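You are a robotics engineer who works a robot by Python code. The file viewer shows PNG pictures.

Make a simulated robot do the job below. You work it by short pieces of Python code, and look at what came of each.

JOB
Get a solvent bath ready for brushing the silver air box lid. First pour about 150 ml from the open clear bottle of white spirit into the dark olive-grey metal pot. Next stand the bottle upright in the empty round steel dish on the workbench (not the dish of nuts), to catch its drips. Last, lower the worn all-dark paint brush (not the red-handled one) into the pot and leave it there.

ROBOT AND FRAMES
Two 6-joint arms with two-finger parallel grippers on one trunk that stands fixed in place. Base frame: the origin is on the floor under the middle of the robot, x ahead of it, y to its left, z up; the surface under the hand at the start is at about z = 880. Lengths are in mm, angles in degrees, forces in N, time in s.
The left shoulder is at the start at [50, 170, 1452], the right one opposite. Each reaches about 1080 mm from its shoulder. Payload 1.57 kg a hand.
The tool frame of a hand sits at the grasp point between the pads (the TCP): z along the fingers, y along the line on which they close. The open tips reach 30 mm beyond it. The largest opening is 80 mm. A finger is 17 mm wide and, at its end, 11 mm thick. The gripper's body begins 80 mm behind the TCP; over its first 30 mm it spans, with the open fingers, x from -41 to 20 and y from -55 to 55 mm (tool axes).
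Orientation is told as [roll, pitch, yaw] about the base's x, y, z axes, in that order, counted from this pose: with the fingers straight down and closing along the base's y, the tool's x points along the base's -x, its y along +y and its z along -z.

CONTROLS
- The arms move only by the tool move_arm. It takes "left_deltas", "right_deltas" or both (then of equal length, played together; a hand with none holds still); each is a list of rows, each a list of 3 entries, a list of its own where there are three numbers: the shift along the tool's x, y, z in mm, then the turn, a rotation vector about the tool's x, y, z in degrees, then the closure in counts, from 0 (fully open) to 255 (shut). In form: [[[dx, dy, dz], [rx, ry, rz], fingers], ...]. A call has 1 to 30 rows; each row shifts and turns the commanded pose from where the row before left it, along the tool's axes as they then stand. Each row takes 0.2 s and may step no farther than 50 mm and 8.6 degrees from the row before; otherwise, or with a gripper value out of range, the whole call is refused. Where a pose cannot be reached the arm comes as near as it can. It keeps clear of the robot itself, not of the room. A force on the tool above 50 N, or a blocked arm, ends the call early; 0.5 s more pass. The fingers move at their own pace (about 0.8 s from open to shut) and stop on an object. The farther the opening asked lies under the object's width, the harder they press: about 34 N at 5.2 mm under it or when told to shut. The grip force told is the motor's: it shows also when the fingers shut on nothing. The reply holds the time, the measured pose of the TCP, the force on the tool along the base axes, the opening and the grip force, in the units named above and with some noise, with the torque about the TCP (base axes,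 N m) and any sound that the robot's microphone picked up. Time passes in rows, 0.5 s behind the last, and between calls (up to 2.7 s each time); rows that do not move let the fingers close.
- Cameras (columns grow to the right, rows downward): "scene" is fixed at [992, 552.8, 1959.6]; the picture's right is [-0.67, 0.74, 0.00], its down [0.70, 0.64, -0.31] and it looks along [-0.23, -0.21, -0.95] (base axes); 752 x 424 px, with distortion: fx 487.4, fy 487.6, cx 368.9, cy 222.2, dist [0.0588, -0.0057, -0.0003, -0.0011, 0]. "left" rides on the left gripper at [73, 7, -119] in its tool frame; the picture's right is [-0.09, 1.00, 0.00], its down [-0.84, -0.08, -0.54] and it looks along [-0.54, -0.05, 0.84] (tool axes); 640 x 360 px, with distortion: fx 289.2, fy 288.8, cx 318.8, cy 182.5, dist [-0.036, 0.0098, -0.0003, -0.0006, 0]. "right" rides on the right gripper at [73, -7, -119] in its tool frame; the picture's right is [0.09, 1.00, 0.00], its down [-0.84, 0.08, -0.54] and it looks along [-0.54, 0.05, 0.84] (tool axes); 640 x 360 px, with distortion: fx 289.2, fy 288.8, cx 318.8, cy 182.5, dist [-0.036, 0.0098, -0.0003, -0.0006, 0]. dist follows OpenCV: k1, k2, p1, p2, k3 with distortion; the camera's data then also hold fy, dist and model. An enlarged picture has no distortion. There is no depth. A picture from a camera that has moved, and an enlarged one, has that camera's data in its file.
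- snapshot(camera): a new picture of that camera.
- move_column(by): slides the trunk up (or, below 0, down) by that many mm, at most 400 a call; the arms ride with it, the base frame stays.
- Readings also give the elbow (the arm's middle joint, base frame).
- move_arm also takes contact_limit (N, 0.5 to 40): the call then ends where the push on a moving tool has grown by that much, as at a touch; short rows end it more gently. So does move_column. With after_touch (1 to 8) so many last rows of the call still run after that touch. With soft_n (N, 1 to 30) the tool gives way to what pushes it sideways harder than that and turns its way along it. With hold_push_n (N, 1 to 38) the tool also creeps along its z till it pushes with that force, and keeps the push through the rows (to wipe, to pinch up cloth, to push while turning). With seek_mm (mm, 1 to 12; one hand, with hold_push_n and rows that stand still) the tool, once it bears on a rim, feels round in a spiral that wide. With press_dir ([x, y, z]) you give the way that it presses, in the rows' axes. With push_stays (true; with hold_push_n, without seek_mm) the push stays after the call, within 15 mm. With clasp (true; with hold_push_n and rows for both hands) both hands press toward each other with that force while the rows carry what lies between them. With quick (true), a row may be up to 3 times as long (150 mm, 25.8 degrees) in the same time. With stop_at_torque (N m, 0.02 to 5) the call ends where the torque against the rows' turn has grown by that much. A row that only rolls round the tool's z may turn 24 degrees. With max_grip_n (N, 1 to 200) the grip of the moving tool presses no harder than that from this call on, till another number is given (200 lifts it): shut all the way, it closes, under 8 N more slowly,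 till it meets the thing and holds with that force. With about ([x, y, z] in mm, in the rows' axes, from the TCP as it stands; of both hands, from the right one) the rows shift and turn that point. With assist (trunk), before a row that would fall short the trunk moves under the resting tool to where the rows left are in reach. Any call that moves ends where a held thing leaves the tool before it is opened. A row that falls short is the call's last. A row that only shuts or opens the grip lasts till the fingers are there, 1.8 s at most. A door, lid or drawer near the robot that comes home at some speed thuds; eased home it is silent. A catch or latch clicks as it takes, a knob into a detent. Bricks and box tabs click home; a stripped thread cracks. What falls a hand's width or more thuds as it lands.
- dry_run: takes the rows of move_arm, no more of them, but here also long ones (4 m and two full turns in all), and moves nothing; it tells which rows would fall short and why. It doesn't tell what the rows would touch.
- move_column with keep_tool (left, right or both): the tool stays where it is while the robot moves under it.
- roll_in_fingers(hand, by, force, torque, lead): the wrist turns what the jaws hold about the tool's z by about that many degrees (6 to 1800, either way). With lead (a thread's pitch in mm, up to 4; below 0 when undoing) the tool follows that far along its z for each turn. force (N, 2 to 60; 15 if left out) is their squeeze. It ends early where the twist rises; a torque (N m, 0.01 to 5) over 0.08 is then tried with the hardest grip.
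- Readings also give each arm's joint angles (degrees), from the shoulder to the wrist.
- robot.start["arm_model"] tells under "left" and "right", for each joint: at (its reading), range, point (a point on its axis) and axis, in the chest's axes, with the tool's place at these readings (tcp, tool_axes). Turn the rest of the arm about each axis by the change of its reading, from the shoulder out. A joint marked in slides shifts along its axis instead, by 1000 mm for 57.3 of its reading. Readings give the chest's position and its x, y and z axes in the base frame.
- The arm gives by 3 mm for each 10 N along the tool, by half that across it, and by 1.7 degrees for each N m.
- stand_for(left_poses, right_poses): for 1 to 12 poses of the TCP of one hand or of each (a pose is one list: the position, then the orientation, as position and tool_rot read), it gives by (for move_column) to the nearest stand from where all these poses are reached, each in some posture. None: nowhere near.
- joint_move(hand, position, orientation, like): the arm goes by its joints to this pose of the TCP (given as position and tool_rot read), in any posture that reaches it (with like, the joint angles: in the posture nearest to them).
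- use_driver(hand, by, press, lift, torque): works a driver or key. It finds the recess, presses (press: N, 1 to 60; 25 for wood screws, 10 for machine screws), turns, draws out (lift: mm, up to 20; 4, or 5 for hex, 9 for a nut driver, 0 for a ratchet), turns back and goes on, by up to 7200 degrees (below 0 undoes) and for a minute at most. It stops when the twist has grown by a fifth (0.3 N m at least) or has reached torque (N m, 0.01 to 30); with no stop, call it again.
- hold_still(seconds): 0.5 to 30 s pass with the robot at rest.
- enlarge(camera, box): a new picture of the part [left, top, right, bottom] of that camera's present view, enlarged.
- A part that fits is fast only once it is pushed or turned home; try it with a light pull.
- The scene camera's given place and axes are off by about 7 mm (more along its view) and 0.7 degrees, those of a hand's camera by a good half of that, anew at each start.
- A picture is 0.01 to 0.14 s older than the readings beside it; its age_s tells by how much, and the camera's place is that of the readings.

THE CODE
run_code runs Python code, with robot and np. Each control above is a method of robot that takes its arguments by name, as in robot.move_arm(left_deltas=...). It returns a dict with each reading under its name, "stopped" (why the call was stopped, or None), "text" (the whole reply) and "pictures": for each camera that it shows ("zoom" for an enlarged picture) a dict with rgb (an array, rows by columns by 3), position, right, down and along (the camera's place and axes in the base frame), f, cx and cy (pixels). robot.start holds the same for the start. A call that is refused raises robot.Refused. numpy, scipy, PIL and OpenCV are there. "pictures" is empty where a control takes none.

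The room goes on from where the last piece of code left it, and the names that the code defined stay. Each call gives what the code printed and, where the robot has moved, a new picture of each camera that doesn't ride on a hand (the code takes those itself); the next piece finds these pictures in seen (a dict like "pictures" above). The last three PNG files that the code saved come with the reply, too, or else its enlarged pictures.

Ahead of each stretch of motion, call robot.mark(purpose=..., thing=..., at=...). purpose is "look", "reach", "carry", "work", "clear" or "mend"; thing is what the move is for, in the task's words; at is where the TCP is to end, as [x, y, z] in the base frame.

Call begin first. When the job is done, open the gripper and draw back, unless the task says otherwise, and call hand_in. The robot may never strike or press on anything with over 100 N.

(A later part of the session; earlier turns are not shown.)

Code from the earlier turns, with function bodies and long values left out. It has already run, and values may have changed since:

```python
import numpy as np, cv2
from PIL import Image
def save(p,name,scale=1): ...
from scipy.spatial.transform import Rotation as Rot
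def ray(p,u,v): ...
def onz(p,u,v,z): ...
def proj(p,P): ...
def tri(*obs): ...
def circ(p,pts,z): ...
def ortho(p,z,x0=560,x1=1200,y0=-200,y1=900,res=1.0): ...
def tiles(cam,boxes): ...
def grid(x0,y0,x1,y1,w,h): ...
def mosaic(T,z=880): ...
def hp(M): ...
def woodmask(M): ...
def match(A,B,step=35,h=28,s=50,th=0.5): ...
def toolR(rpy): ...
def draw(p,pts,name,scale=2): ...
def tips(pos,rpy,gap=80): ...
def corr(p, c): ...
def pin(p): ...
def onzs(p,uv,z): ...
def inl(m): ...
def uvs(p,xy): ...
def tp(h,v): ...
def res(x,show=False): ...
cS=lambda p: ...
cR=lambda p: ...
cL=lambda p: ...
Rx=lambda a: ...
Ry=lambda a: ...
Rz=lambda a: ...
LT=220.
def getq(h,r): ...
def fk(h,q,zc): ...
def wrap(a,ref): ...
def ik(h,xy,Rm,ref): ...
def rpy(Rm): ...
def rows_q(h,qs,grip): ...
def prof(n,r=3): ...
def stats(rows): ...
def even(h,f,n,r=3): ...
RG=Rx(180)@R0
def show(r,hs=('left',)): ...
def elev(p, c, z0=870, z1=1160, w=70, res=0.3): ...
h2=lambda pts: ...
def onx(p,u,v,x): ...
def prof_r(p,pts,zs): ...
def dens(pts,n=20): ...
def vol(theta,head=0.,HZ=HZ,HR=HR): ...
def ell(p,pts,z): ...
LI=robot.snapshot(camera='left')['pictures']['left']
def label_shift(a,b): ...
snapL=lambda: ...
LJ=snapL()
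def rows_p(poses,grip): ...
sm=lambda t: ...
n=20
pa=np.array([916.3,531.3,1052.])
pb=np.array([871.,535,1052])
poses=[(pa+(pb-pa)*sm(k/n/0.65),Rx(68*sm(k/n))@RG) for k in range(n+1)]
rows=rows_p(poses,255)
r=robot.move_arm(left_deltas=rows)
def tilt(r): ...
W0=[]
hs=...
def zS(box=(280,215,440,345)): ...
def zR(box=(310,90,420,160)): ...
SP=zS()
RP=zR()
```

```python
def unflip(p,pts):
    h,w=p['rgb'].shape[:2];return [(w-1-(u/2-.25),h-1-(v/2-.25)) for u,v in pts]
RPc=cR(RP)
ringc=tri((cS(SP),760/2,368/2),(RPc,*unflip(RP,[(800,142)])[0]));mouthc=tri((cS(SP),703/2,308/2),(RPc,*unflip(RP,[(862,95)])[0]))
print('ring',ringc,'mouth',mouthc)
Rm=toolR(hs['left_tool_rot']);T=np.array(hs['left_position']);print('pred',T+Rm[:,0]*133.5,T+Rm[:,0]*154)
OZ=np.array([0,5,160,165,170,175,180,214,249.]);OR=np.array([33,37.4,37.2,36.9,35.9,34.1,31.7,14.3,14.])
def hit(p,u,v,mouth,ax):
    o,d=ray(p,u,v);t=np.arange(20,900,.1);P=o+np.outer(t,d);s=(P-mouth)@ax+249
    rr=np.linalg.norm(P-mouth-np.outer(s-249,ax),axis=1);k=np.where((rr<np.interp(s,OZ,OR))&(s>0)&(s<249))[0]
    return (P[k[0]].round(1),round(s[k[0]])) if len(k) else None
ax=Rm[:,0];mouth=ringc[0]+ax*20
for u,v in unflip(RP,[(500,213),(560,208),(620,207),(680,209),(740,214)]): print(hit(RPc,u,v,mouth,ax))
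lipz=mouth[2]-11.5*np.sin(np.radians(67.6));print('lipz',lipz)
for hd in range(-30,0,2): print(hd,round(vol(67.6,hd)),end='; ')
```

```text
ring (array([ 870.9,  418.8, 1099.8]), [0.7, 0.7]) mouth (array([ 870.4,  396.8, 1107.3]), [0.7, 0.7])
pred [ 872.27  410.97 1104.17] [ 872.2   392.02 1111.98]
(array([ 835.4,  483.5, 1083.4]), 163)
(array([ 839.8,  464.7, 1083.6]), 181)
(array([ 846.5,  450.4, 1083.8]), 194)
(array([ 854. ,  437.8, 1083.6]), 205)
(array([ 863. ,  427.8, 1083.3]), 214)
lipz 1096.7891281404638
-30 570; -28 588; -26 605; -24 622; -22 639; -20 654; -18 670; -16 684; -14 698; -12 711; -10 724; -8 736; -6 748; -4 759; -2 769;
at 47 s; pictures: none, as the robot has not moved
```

```python
TH=np.arange(60,96,.25);VE=np.array([vol(t) for t in TH])
rng=np.random.default_rng(0);N=4000
PK=np.exp(rng.uniform(np.log(0.3),np.log(6),N));PP=rng.uniform(1.2,2.0,N);PD=rng.normal(0,0.9,N);PV0=rng.normal(700,12,N);PW0=rng.normal(5.34,.04,N)
G=0.00765
def flow(V,th,idx=slice(None)):
    h=np.maximum(0,(V-np.interp(th+PD[idx],TH,VE))/14.);return np.minimum(PK[idx]*11*(h/6)**PP[idx],h*14/0.1)
def advance(V,t0,t1,keys,idx=slice(None)):
    n=max(1,int((t1-t0)/.05));dt=(t1-t0)/n;acc=0
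    for i in range(n):
        V=V-flow(V,np.interp(t0+(i+.5)*dt,*np.array(keys).T),idx)*dt;acc=acc+V/n
    return V,acc
def rollrows(angles): return [[[0,0,0],[0,0,float(d)],255] for d in np.diff(angles)]
V=PV0.copy();lw=np.zeros(N);LOG=[];PICS=[]
def est():
    w=np.exp(lw-lw.max());w/=w.sum();m=w@(PV0-V);return w,m,np.sqrt(w@((PV0-V-m)**2))
ang=67.6+(81.5-67.6)*prof(8,3)
r=robot.move_arm(left_deltas=rollrows(ang));tn=r['time'];th=81.5
keys=[(tn-0.3-0.2*(8-k)+0.25,a) for k,a in enumerate(ang)]
V,_=advance(V,tn-2.5,tn,keys);LOG.append((tn,tilt(r),r['left_force'][2],r['stopped']))
for i in range(5):
    hs=robot.hold_still(seconds=0.7);t1=hs['time']
    if t1-0.7>tn+.01: V,_=advance(V,tn,t1-.7,keys)
    V,Vm=advance(V,max(tn,t1-.7),t1,keys);tn=t1
    lw+=-.5*((-hs['left_mean force'][2]-(PW0-G*(PV0-Vm)))/.16)**2
    w,m,sd=est();LOG.append((t1,tilt(hs),hs['left_mean force'][2],round(m),round(sd),round(float(w@flow(V,th)),1)))
    if i==1: PICS+=[zR(),zS()]
    if m>135 or t1-LOG[0][0]>5: break
idx=rng.choice(N,400,p=w);best=None
back=lambda a:list(a+(67.6-a)*prof(4,1.5)[1:])
for extra,hold in [(0,0),(0,2),(0,5),(0,8),(0.5,8),(1,8),(1.5,8),(2,8),(2,11),(2.5,11),(2.5,14),(3,14),(3,18),(3.5,18)]:
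    a=[th]+([th+extra/2,th+extra] if extra else [])+[th+extra]*hold;a+=back(th+extra)
    k2=[(tn+0.15+0.25+0.2*k,x) for k,x in enumerate(a)]
    V2,_=advance(V[idx],tn,k2[-1][0],k2,idx);tot=(PV0[idx]-V2).mean()
    if best is None or abs(tot-148)<abs(best[0]-148): best=(tot,(PV0[idx]-V2).std(),extra,hold,a)
r=robot.move_arm(left_deltas=rollrows(best[4]));show(r)
for l in LOG: print(l)
print(best[:4])
W1=[]
for i in range(3):
    hs=robot.hold_still(seconds=1.5);W1.append(hs['left_mean force'][2]);print(hs['time'],hs['left_mean force'],hs['left_finger_gap'],tilt(hs))
print('poured by weight',(5.34+np.mean(W1))/G,label_shift(LI,snapL()))
RP2=zR();SP2=zS()
fl=lambda p:np.array(Image.fromarray(p['rgb'][::-1,::-1]).resize((1280,716),Image.LANCZOS))
Image.fromarray(fl(RP2)).save('o1.png');save(SP2,'o2.png',2)
if PICS: Image.fromarray(np.vstack([np.pad(PICS[0]['rgb'][::-1,::-1],((0,0),(0,112),(0,0))),PICS[1]['rgb']])).save('o3.png')
```

```text
t 56.4 stopped None chest [1.4, 1.0, 1054.8]
left [871.7, 534.9, 1052.1] [-90.0, 22.2, 89.9] F [0.1, -0.2, -3.4] T [-0.08, -0.02, 0.03] gap 70.3 15.0 [31.2, 0.0, 8.7, 8.7, 90.2, -31.4, 22.0]
(49.2, 81.6, -4.9, None)
(49.9, 81.6, -4.79, 72, 23, 38.0)
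(50.7, 81.6, -4.77, 89, 18, 22.6)
(51.6, 81.6, -4.94, 83, 16, 13.9)
(52.3, 81.6, -4.68, 91, 14, 10.8)
(53.1, 81.6, -4.74, 94, 12, 8.2)
(np.float64(144.63041467755846), np.float64(13.890922716846791), 2, 8)
57.9 [0.05, -0.12, -4.33] 70.3 67.7
59.4 [0.12, -0.01, -4.07] 70.3 67.7
60.9 [-0.08, -0.06, -4.4] 70.3 67.7
poured by weight 140.3050108932462 [(-0.1, 0.1, 0.87), (0.0, -0.1, 0.92)]
at 61 s; pictures: scene, o1.png, o2.png, o3.png
```

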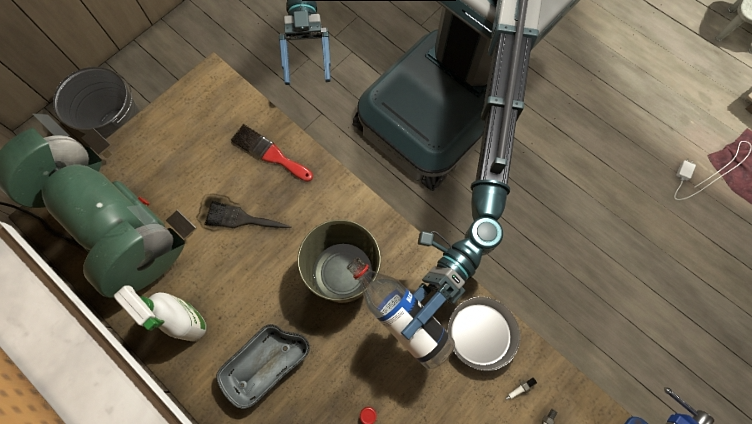

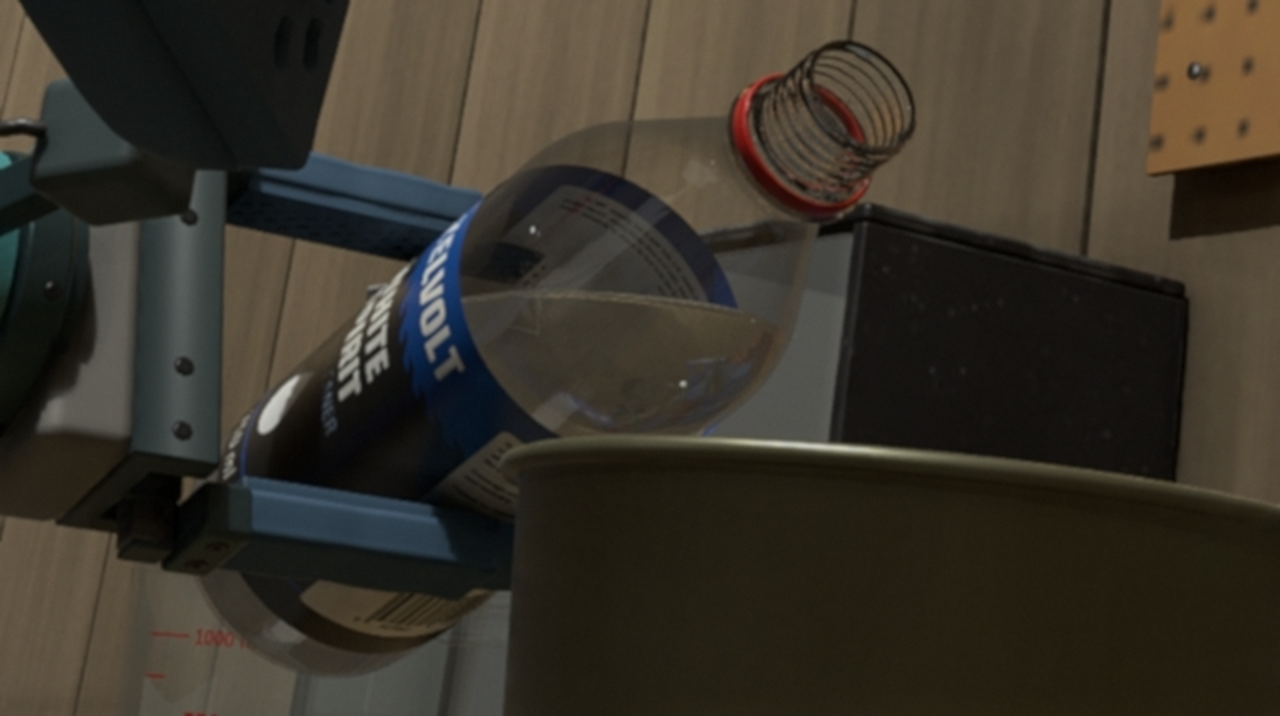

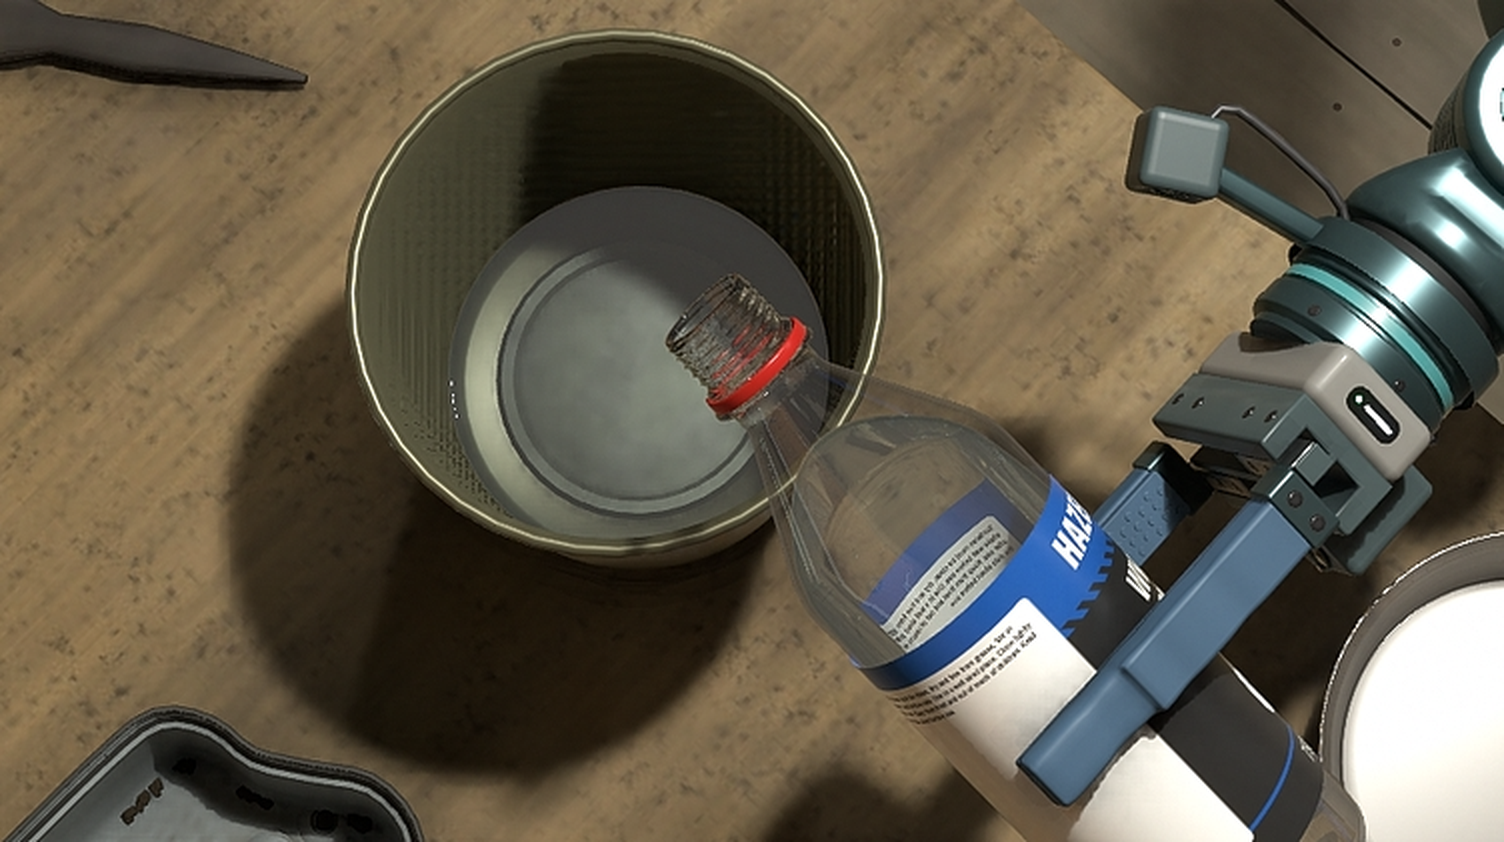

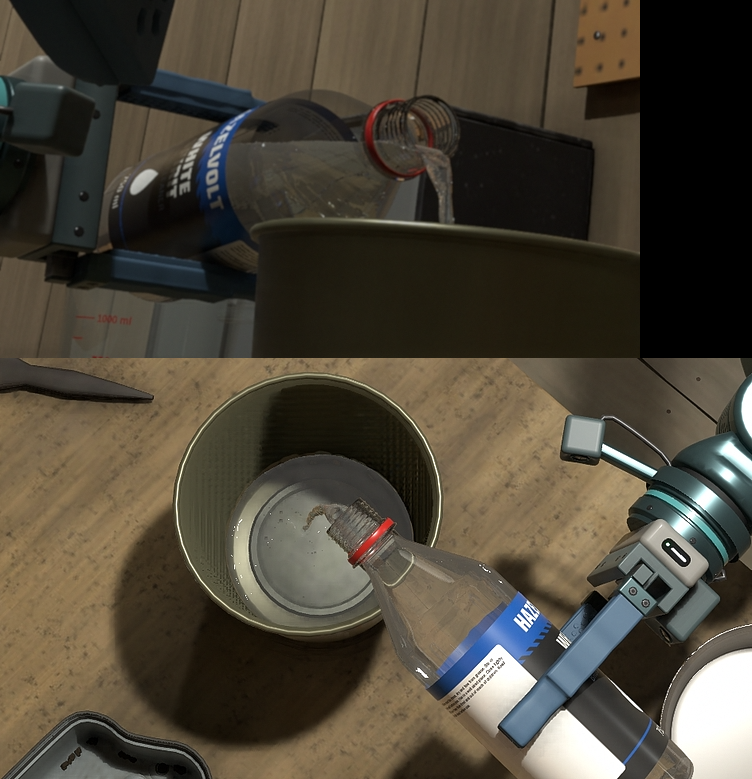

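```python
RPc2=cR(RP2);m2=mouth+[0,0,-0.3]
zz=[]
for u,v in unflip(RP2,[(480,294),(540,290),(600,291),(660,297),(720,306)]):
    h_=hit(RPc2,u,v,m2,ax);print(h_);zz.append(h_[0][2])
hd=np.mean(zz)-(lipz-.3);print(hd,vol(67.6,-13.3),vol(67.7,hd),vol(67.6,-13.3)-vol(67.7,hd))
P1=robot.enlarge(camera='scene',box=[277,225,402,295])['pictures']['zoom'];save(P1,'o1.png',2)
for z in (885,890,895,900): print(z,circ(cS(SP2),h2([(449,365),(465,290),(520,222),(580,194),(640,186),(720,199),(780,240),(815,295),(462,440),(495,495)]),z))
```

```text
(array([ 834.5,  485.1, 1065.3]), 155)
(array([ 838.7,  466.1, 1065.5]), 172)
(array([ 846.8,  454.3, 1065.9]), 183)
(array([ 856.5,  445.3, 1065.6]), 192)
(array([ 868.8,  440.2, 1065.6]), 196)
-30.909128140463963 702.8439807730565 559.5170989294212 143.3268818436353
885 (array([869.8, 353.3]), np.float64(66.2), np.float64(0.63))
890 (array([870.4, 354.2]), np.float64(65.8), np.float64(0.63))
895 (array([871. , 355.1]), np.float64(65.5), np.float64(0.63))
900 (array([871.5, 356.1]), np.float64(65.2), np.float64(0.62))
at 61 s; pictures: o1.png
```

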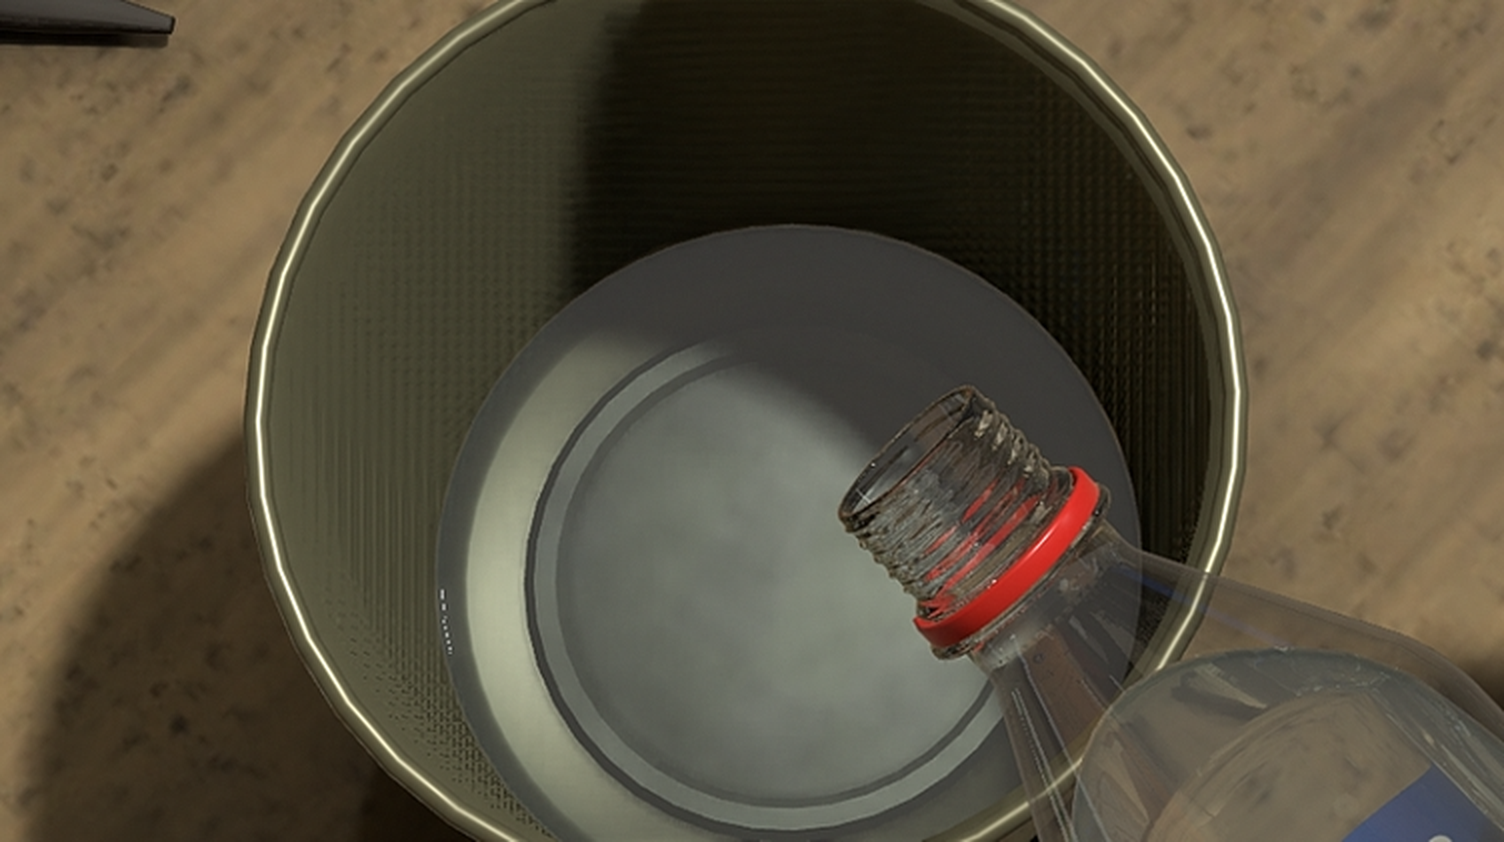

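```python
n=24;pa=np.array([871.6,534.9,1052.]);pb=np.array([764.8,666.8,1052])
poses=[(pa+(pb-pa)*sm((k/n-0.2)/0.8),Rx(67.7*(1-sm(k/n/0.75)))@RG) for k in range(n+1)]
rows=rows_p(poses,255);print(stats(rows),robot.dry_run(left_deltas=rows)['text'])
robot.mark(purpose='carry',thing='bottle of white spirit into the empty steel dish',at=[765,667,983])
r=robot.move_arm(left_deltas=rows);show(r);print(tilt(r),label_shift(LI,snapL()))
assert r['stopped'] is None and tilt(r)<2
r=robot.move_column(by=-63,contact_limit=4);show(r)
save(snapL(),'L.png',2)
D2=robot.enlarge(camera='scene',box=[425,285,545,385])['pictures']['zoom'];save(D2,'o1.png',2)
RD=robot.enlarge(camera='right',box=[390,40,520,130])['pictures']['zoom'];Image.fromarray(fl(RD)).save('o2.png')
```

```text
(24, np.float64(13.2), np.float64(5.62)) every row is in reach
t 66.0 stopped None chest [1.2, 1.2, 1054.8]
left [765.1, 668.6, 1052.7] [-101.7, 89.7, 78.2] F [-0.1, 0.0, -4.0] T [0.02, -0.01, -0.02] gap 70.2 13.9 [45.2, 0.0, 8.6, 8.6, 90.2, -45.4, 89.6]
0.3 [(0.0, 0.0, 0.99), (0.0, 0.0, 0.99)]
t 70.7 stopped None chest [2.6, 1.2, 992.9]
left [764.8, 667.2, 991.2] [-49.3, 89.6, 130.5] F [-0.4, 0.8, -3.7] T [0.02, 0.01, 0.0] gap 70.2 13.8 [45.1, 0.0, 8.6, 8.6, 89.8, -45.3, 89.8]
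at 71 s; pictures: scene, L.png, o1.png, o2.png
```

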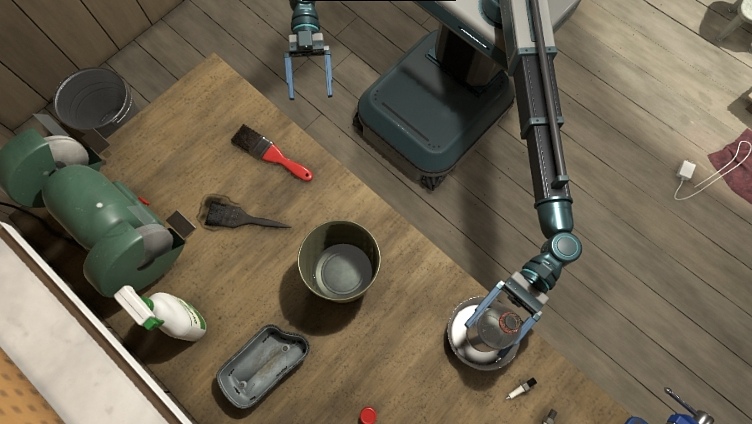

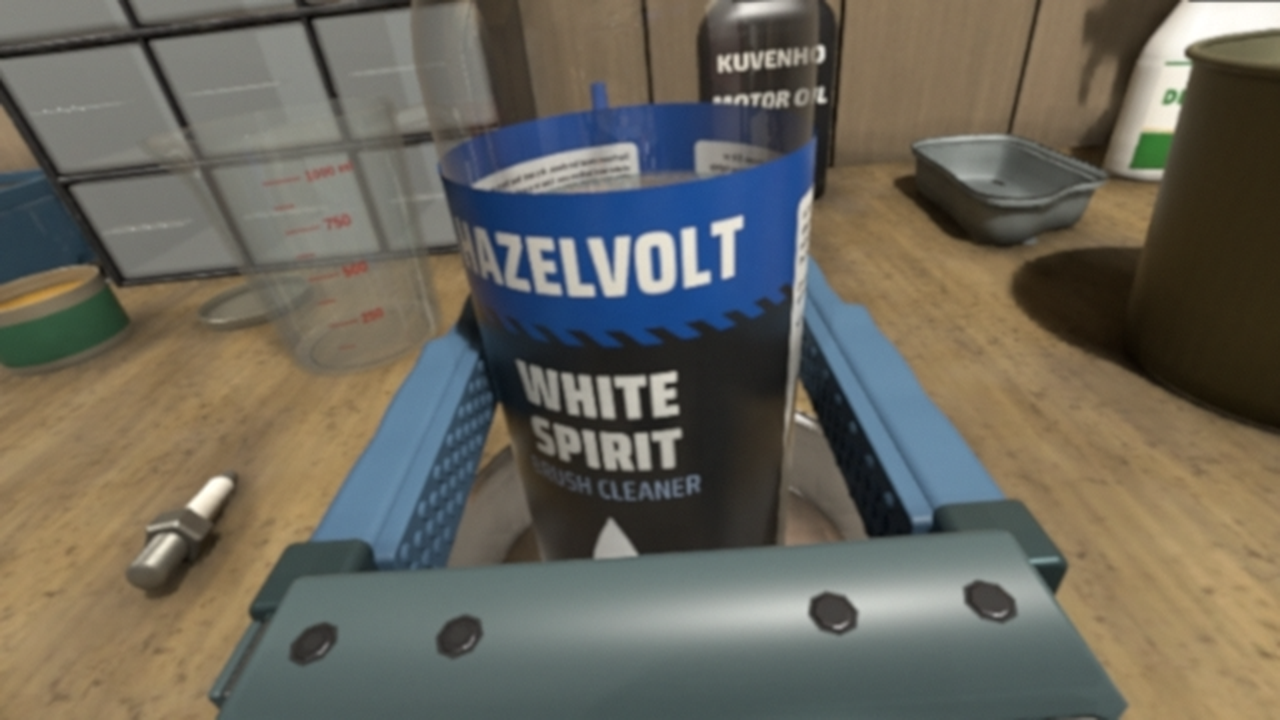

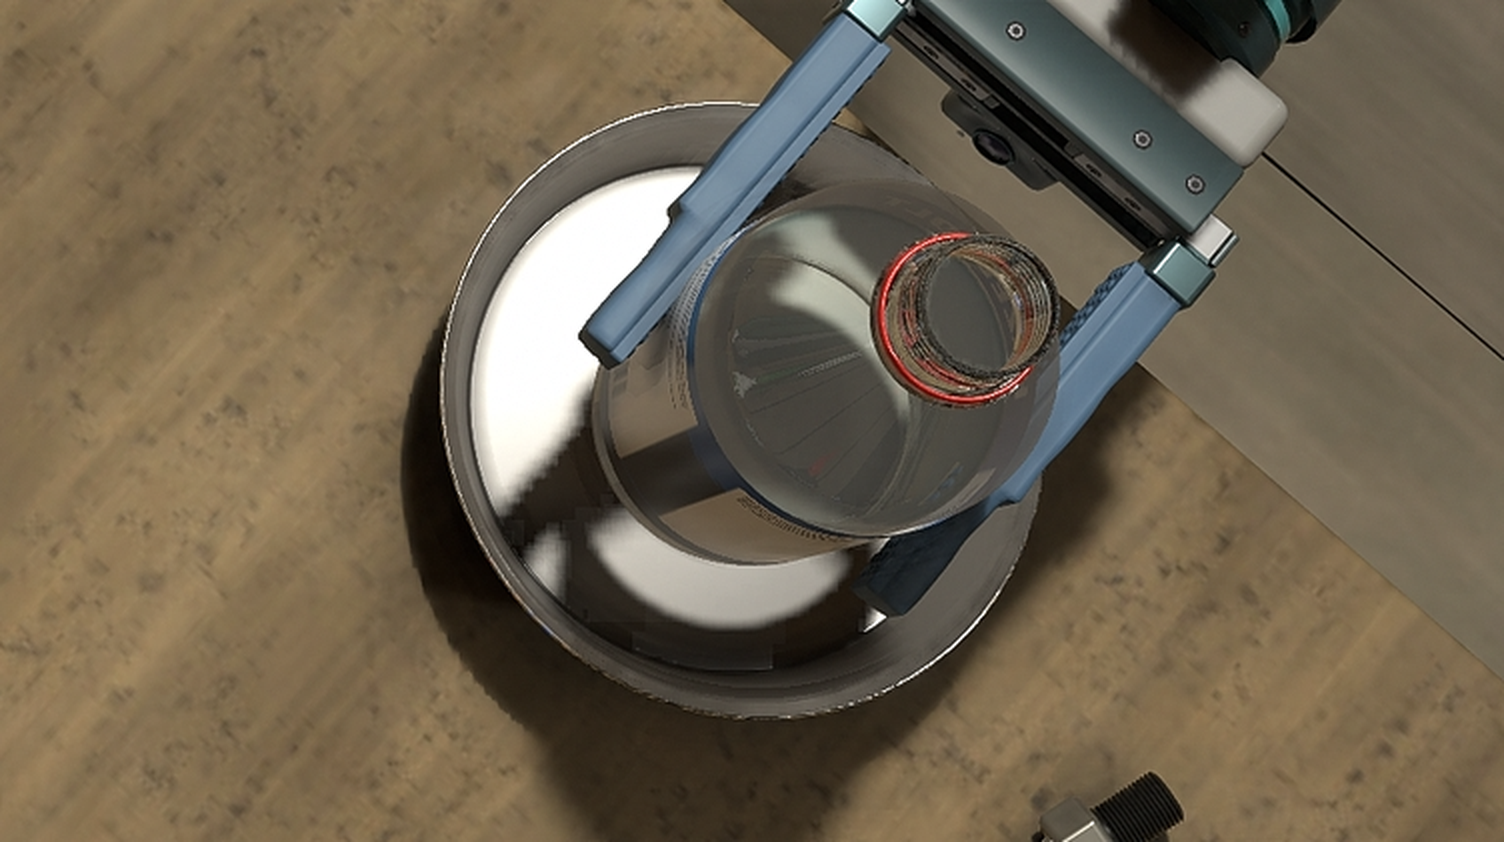

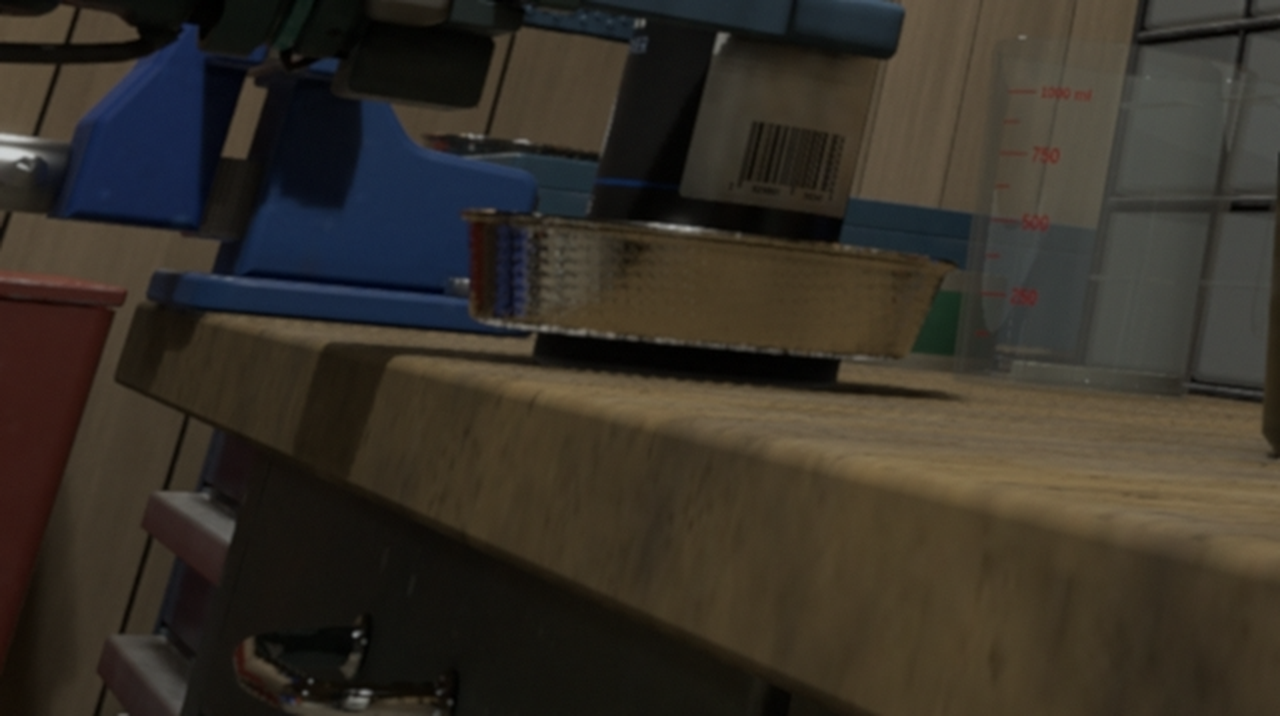

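```python
for by in (-7,-2,-2,-2,-2):
    r=robot.move_column(by=by,contact_limit=3);print(r['time'],r['stopped'],r['left_position'],r['left_force'],label_shift(LI,snapL()))
    if r['stopped'] or r['left_force'][2]>-1.8: break
hs=robot.hold_still(seconds=0.5);show(hs);print(hs['left_mean force'])
```

```text
71.7 the force on the tool changed by as much as was asked; the commanded pose is now the measured one [765.3, 666.6, 987.8] [0.8, -0.1, -3.7] [(-0.1, 0.0, 0.99), (0.0, -0.0, 0.99)]
t 72.2 stopped None chest [2.4, 1.5, 988.0]
left [765.7, 666.9, 988.0] [-88.9, 89.6, 90.8] F [0.0, -0.2, -4.5] T [0.01, -0.01, 0.01] gap 70.2 13.8 [45.1, 0.0, 8.6, 8.6, 90.1, -45.3, 89.6]
[-0.2, -0.35, -4.39]
at 72 s; pictures: scene
```

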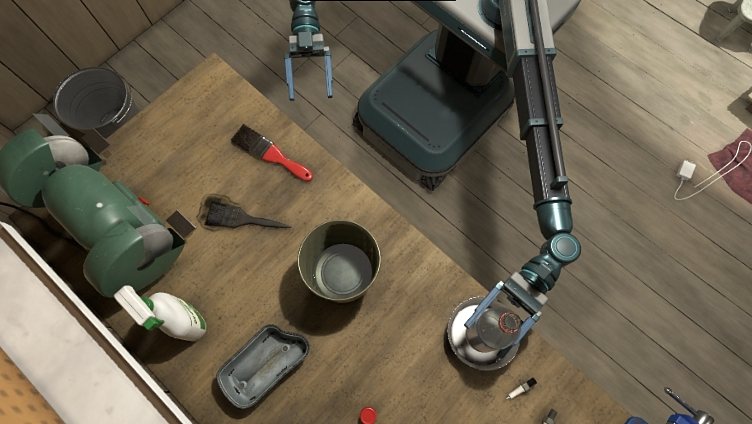

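```python
for by in (-2,-2,-2,-2,-2):
    r=robot.move_column(by=by,contact_limit=6);print(r['time'],r['stopped'],r['chest position'],r['left_position'],r['left_force'],label_shift(LI,snapL()))
    if r['stopped'] or r['left_force'][2]>-2: break
hs=robot.hold_still(seconds=0.5);show(hs);print(hs['left_mean force'])
```

```text
73.3 the force on the tool changed by as much as was asked; the commanded pose is now the measured one [2.4, 1.4, 987.9] [764.8, 667.1, 985.9] [0.0, 0.6, -4.5] [(-0.1, 0.0, 0.99), (0.0, -0.0, 0.99)]
t 73.8 stopped None chest [2.4, 1.4, 988.0]
left [764.8, 667.1, 986.0] [-84.7, 89.7, 95.1] F [-0.1, -0.5, -3.4] T [-0.01, 0.03, -0.01] gap 70.2 14.1 [45.1, 0.0, 8.6, 8.6, 90.1, -45.3, 89.6]
[0.2, 0.16, -3.85]
at 74 s; pictures: scene
```

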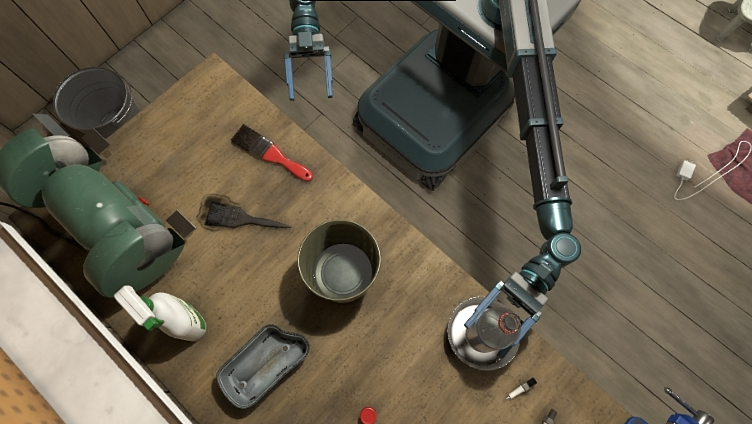

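```python
for by in (-1.5,-1.5,-1.5):
    r=robot.move_column(by=by);print(r['time'],r['stopped'],r['chest position'],r['left_position'],r['left_force'],label_shift(LI,snapL()))
    if r['stopped'] or r['left_force'][2]>-2.3: break
```

```text
74.3 None [2.3, 1.3, 988.1] [764.5, 666.9, 985.9] [1.4, 2.2, -0.6] [(-0.1, 0.0, 0.99), (0.0, -0.0, 0.99)]
at 74 s; pictures: scene
```

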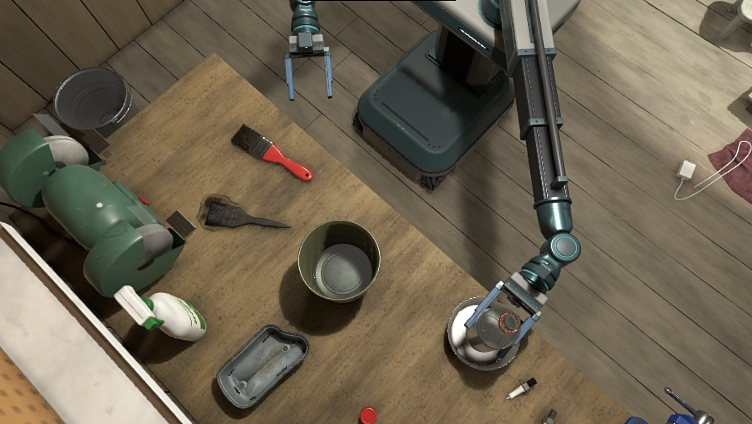

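```python
robot.mark(purpose='clear',thing='bottle of white spirit',at=[680,667,986])
s=prof(8,3)
rows=[[[0,0,0],[0,0,0],0]]*4+[[[0,0,float(-85*(s[k+1]-s[k]))],[0,0,0],0] for k in range(8)]
r=robot.move_arm(left_deltas=rows);show(r)
save(snapL(),'L.png',2)
D2=robot.enlarge(camera='scene',box=[425,285,545,385])['pictures']['zoom'];save(D2,'o1.png',2)
HB=np.array([0.547,-0.837,0]);HB/=np.linalg.norm(HB);TIP=np.array([875.4,193.5,883.4]);GP=TIP+67*HB
def toolfor(h,gam):
    # fingers pointing down, wrist leaning by gam toward h; camera on the h side
    g=np.radians(gam);zz=np.array([0,0,1.]);z=-np.sin(g)*h-np.cos(g)*zz;x=np.cos(g)*h-np.sin(g)*zz
    return np.c_[x,np.cross(z,x),z]
RB=toolfor(HB,-20);TB=GP-26*RB[:,2];print('grasp TCP',TB,'chest',TB[2]-LT*RB[2,2])
q0=getq('left',r);qB=ik('left',TB,RB,[0,0,0,0,-120]);print(q0,qB)
HP=np.array([[x,y,z] for x,y,z in [(a,b,30) for a in(-9,9) for b in(-51,-20,20,51)]+[(a,b,z) for a in(-41,20) for b in(-62,0,62) for z in(-80,-125)]+[(95,b,z) for b in(-25,25) for z in(-110,-150)]+[(a,b,z) for a,b in((50,0),(-50,0),(0,50),(0,-50)) for z in(-170,-220)]],float)
def cyl(P,c,rad,top):
    dr=np.linalg.norm(P[:,:2]-c,axis=1)-rad;dz=P[:,2]-top
    return np.where((dr<0)&(dz<0),np.maximum(dr,dz),np.hypot(np.maximum(dr,0),np.maximum(dz,0))).min()
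def path(t):
    q=q0+(qB-q0)*t;q[1]=q0[1]+(qB[1]-q0[1])*t**2;return q
for zc in (1200,1240,1280):
    Q=even('left',path,22);out=[]
    for q in Q:
        p_,R_=fk('left',q,zc);P=p_+HP@R_.T;out.append((cyl(P,[872,355.5],84,1020),cyl(P,[765,667],38,1140)))
    print(zc,np.min(out,0),stats(rows_q('left',Q,0)))
print(np.array([fk('left',q,1220)[0] for q in Q])[::2])
```

```text
t 78.0 stopped None chest [2.0, 1.2, 988.0]
left [678.3, 667.4, 986.2] [-60.2, 89.8, 119.6] F [0.5, 0.9, 0.4] T [-0.01, 0.0, -0.01] gap 79.9 0.1 [50.5, 0.0, 7.0, 7.0, 89.9, -50.7, 89.8]
grasp TCP [907.19 144.86 907.83] chest 1114.5643847133333
[ 50.5  644.33 -89.9  -50.7  -89.8 ] [   2.66  816.9   -17.41  -80.   -118.98]
1200 [-10.43  19.49] (22, np.float64(31.3), np.float64(5.3))
1240 [18.5  55.25] (22, np.float64(31.3), np.float64(5.3))
1280 [57.48 86.35] (22, np.float64(31.3), np.float64(5.3))
[[ 679.84  666.41 1219.7 ]
 [ 692.71  646.09 1212.73]
 [ 721.36  597.08 1195.06]
 [ 748.68  544.54 1174.8 ]
 [ 773.25  491.27 1152.95]
 [ 795.42  437.53 1129.74]
 [ 815.73  383.5  1105.53]
 [ 835.03  329.26 1080.96]
 [ 854.48  274.77 1057.06]
 [ 875.36  219.88 1035.42]
 [ 897.32  167.2  1018.77]
 [ 907.19  144.86 1013.27]]
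at 78 s; pictures: scene, L.png, o1.png
```

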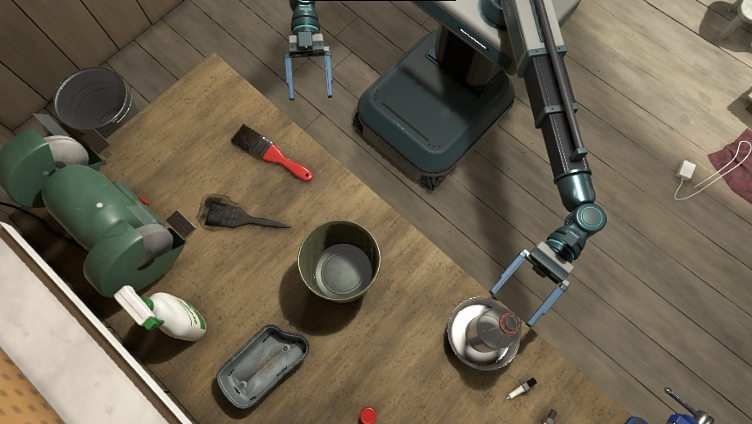

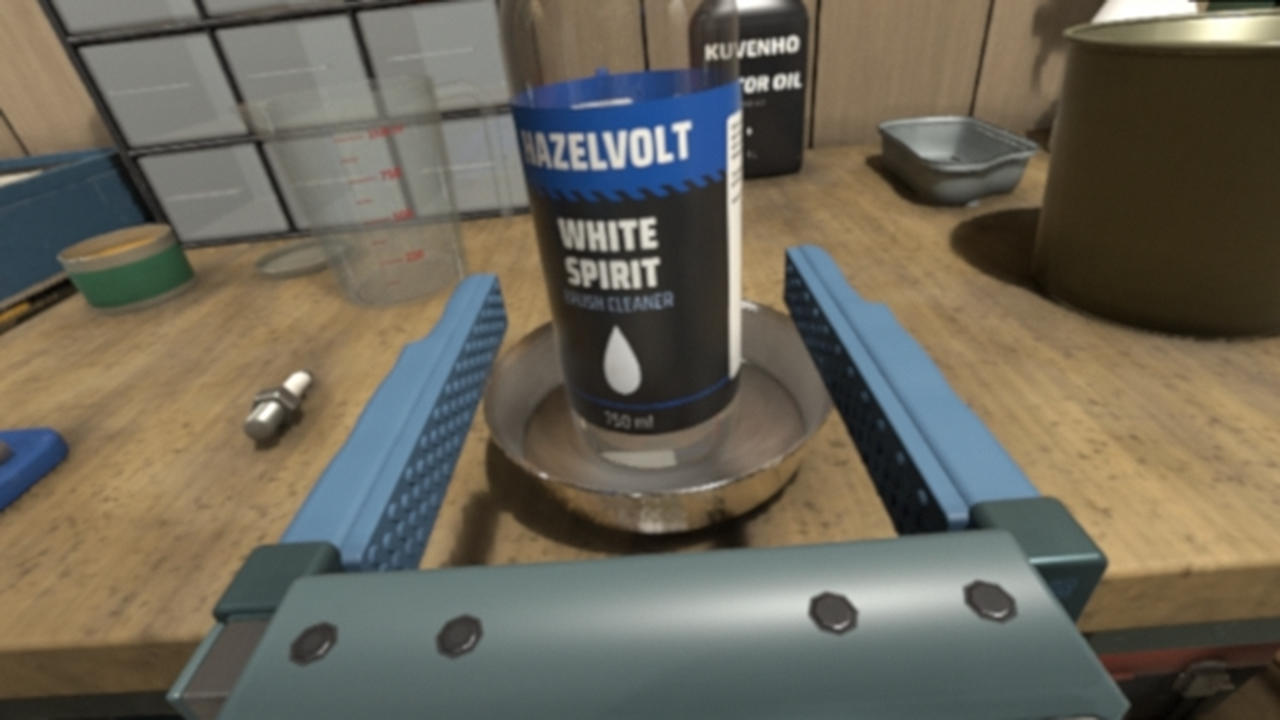

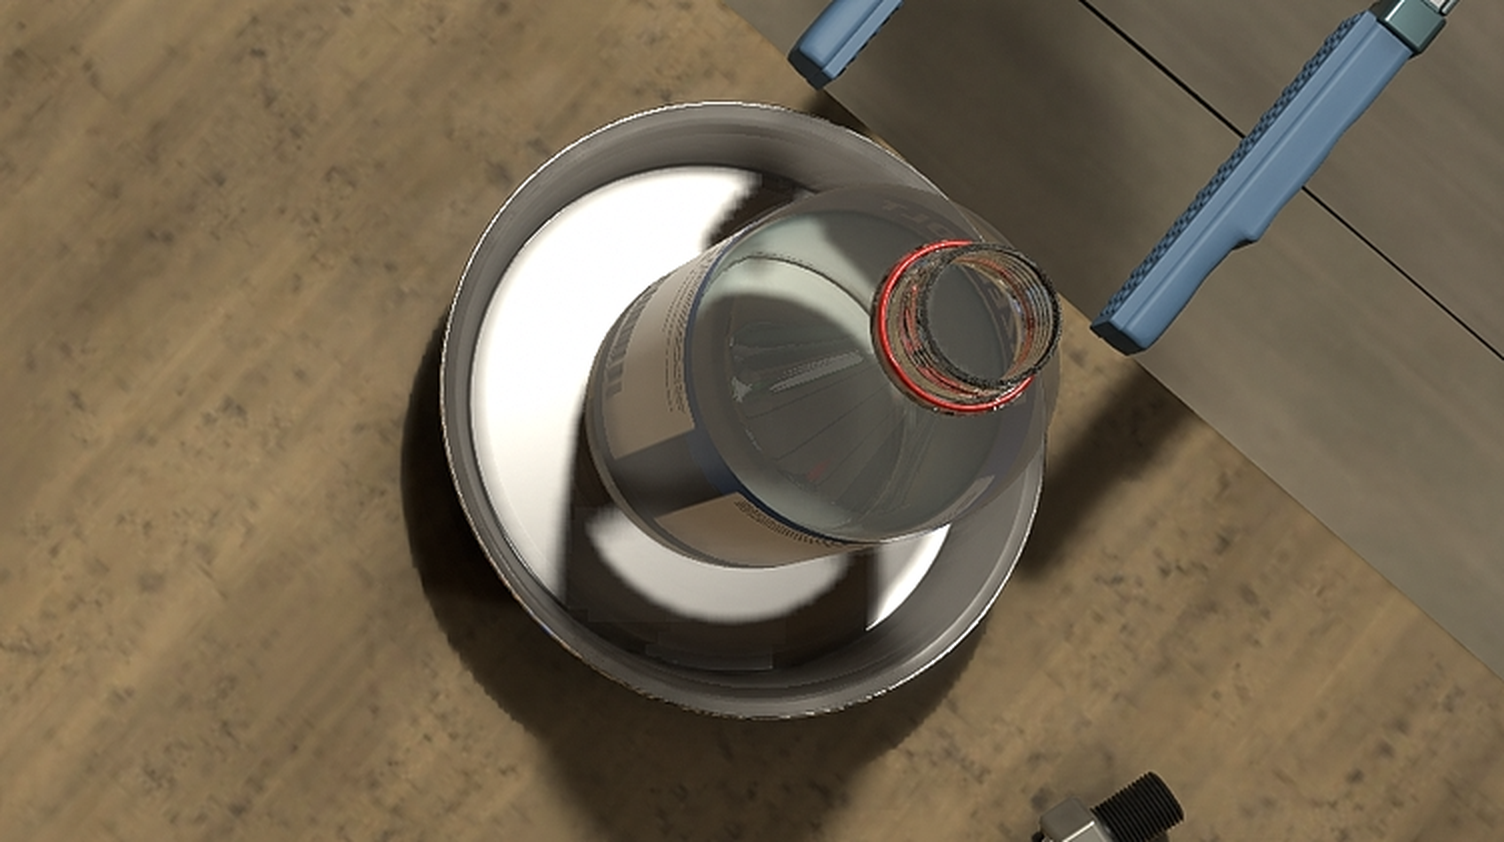

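```python
robot.mark(purpose='reach',thing='worn all-dark paint brush',at=[907,145,908])
r=robot.move_column(by=267);show(r)
q0=getq('left',r)
Q=even('left',path,20);rows=rows_q('left',Q,105);print(stats(rows))
d=robot.dry_run(left_deltas=rows)['text'];print(d)
assert 'every row' in d
r=robot.move_arm(left_deltas=rows);show(r)
assert r['stopped'] is None
r=robot.move_column(by=-(r['left_position'][2]-943));show(r)
print(rpy(RB))
LK=snapL();save(LK,'L.png',2)
LK2=robot.enlarge(camera='left',box=[220,30,420,260])['pictures']['zoom'];save(LK2,'o1.png',2)
SK=robot.enlarge(camera='scene',box=[185,170,305,260])['pictures']['zoom'];save(SK,'o2.png',2)
```

```text
t 81.6 stopped None chest [1.1, 0.2, 1254.4]
left [679.9, 667.2, 1254.1] [-56.1, 89.8, 123.6] F [0.0, 0.1, -0.3] T [0.01, 0.0, -0.02] gap 79.9 0.1 [50.5, 0.0, 7.0, 7.0, 89.9, -50.7, 89.8]
(20, np.float64(34.9), np.float64(5.92))
every row is in reach
t 86.6 stopped None chest [1.5, -0.2, 1254.8]
left [906.2, 146.0, 1047.0] [0.0, 19.9, 123.5] F [0.1, 0.0, 0.5] T [-0.05, -0.01, 0.0] gap 47.0 0.1 [2.7, 0.0, 11.9, 11.9, 17.2, -79.9, 119.3]
t 88.1 stopped None chest [2.4, -0.0, 1150.8]
left [905.7, 145.2, 941.8] [0.0, 19.9, 123.5] F [-0.4, -0.4, 0.1] T [0.01, -0.01, 0.0] gap 47.0 0.0 [2.6, 0.0, 11.8, 11.8, 17.3, -79.9, 119.3]
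[  0.    20.   123.17]
at 88 s; pictures: scene, L.png, o1.png, o2.png
```

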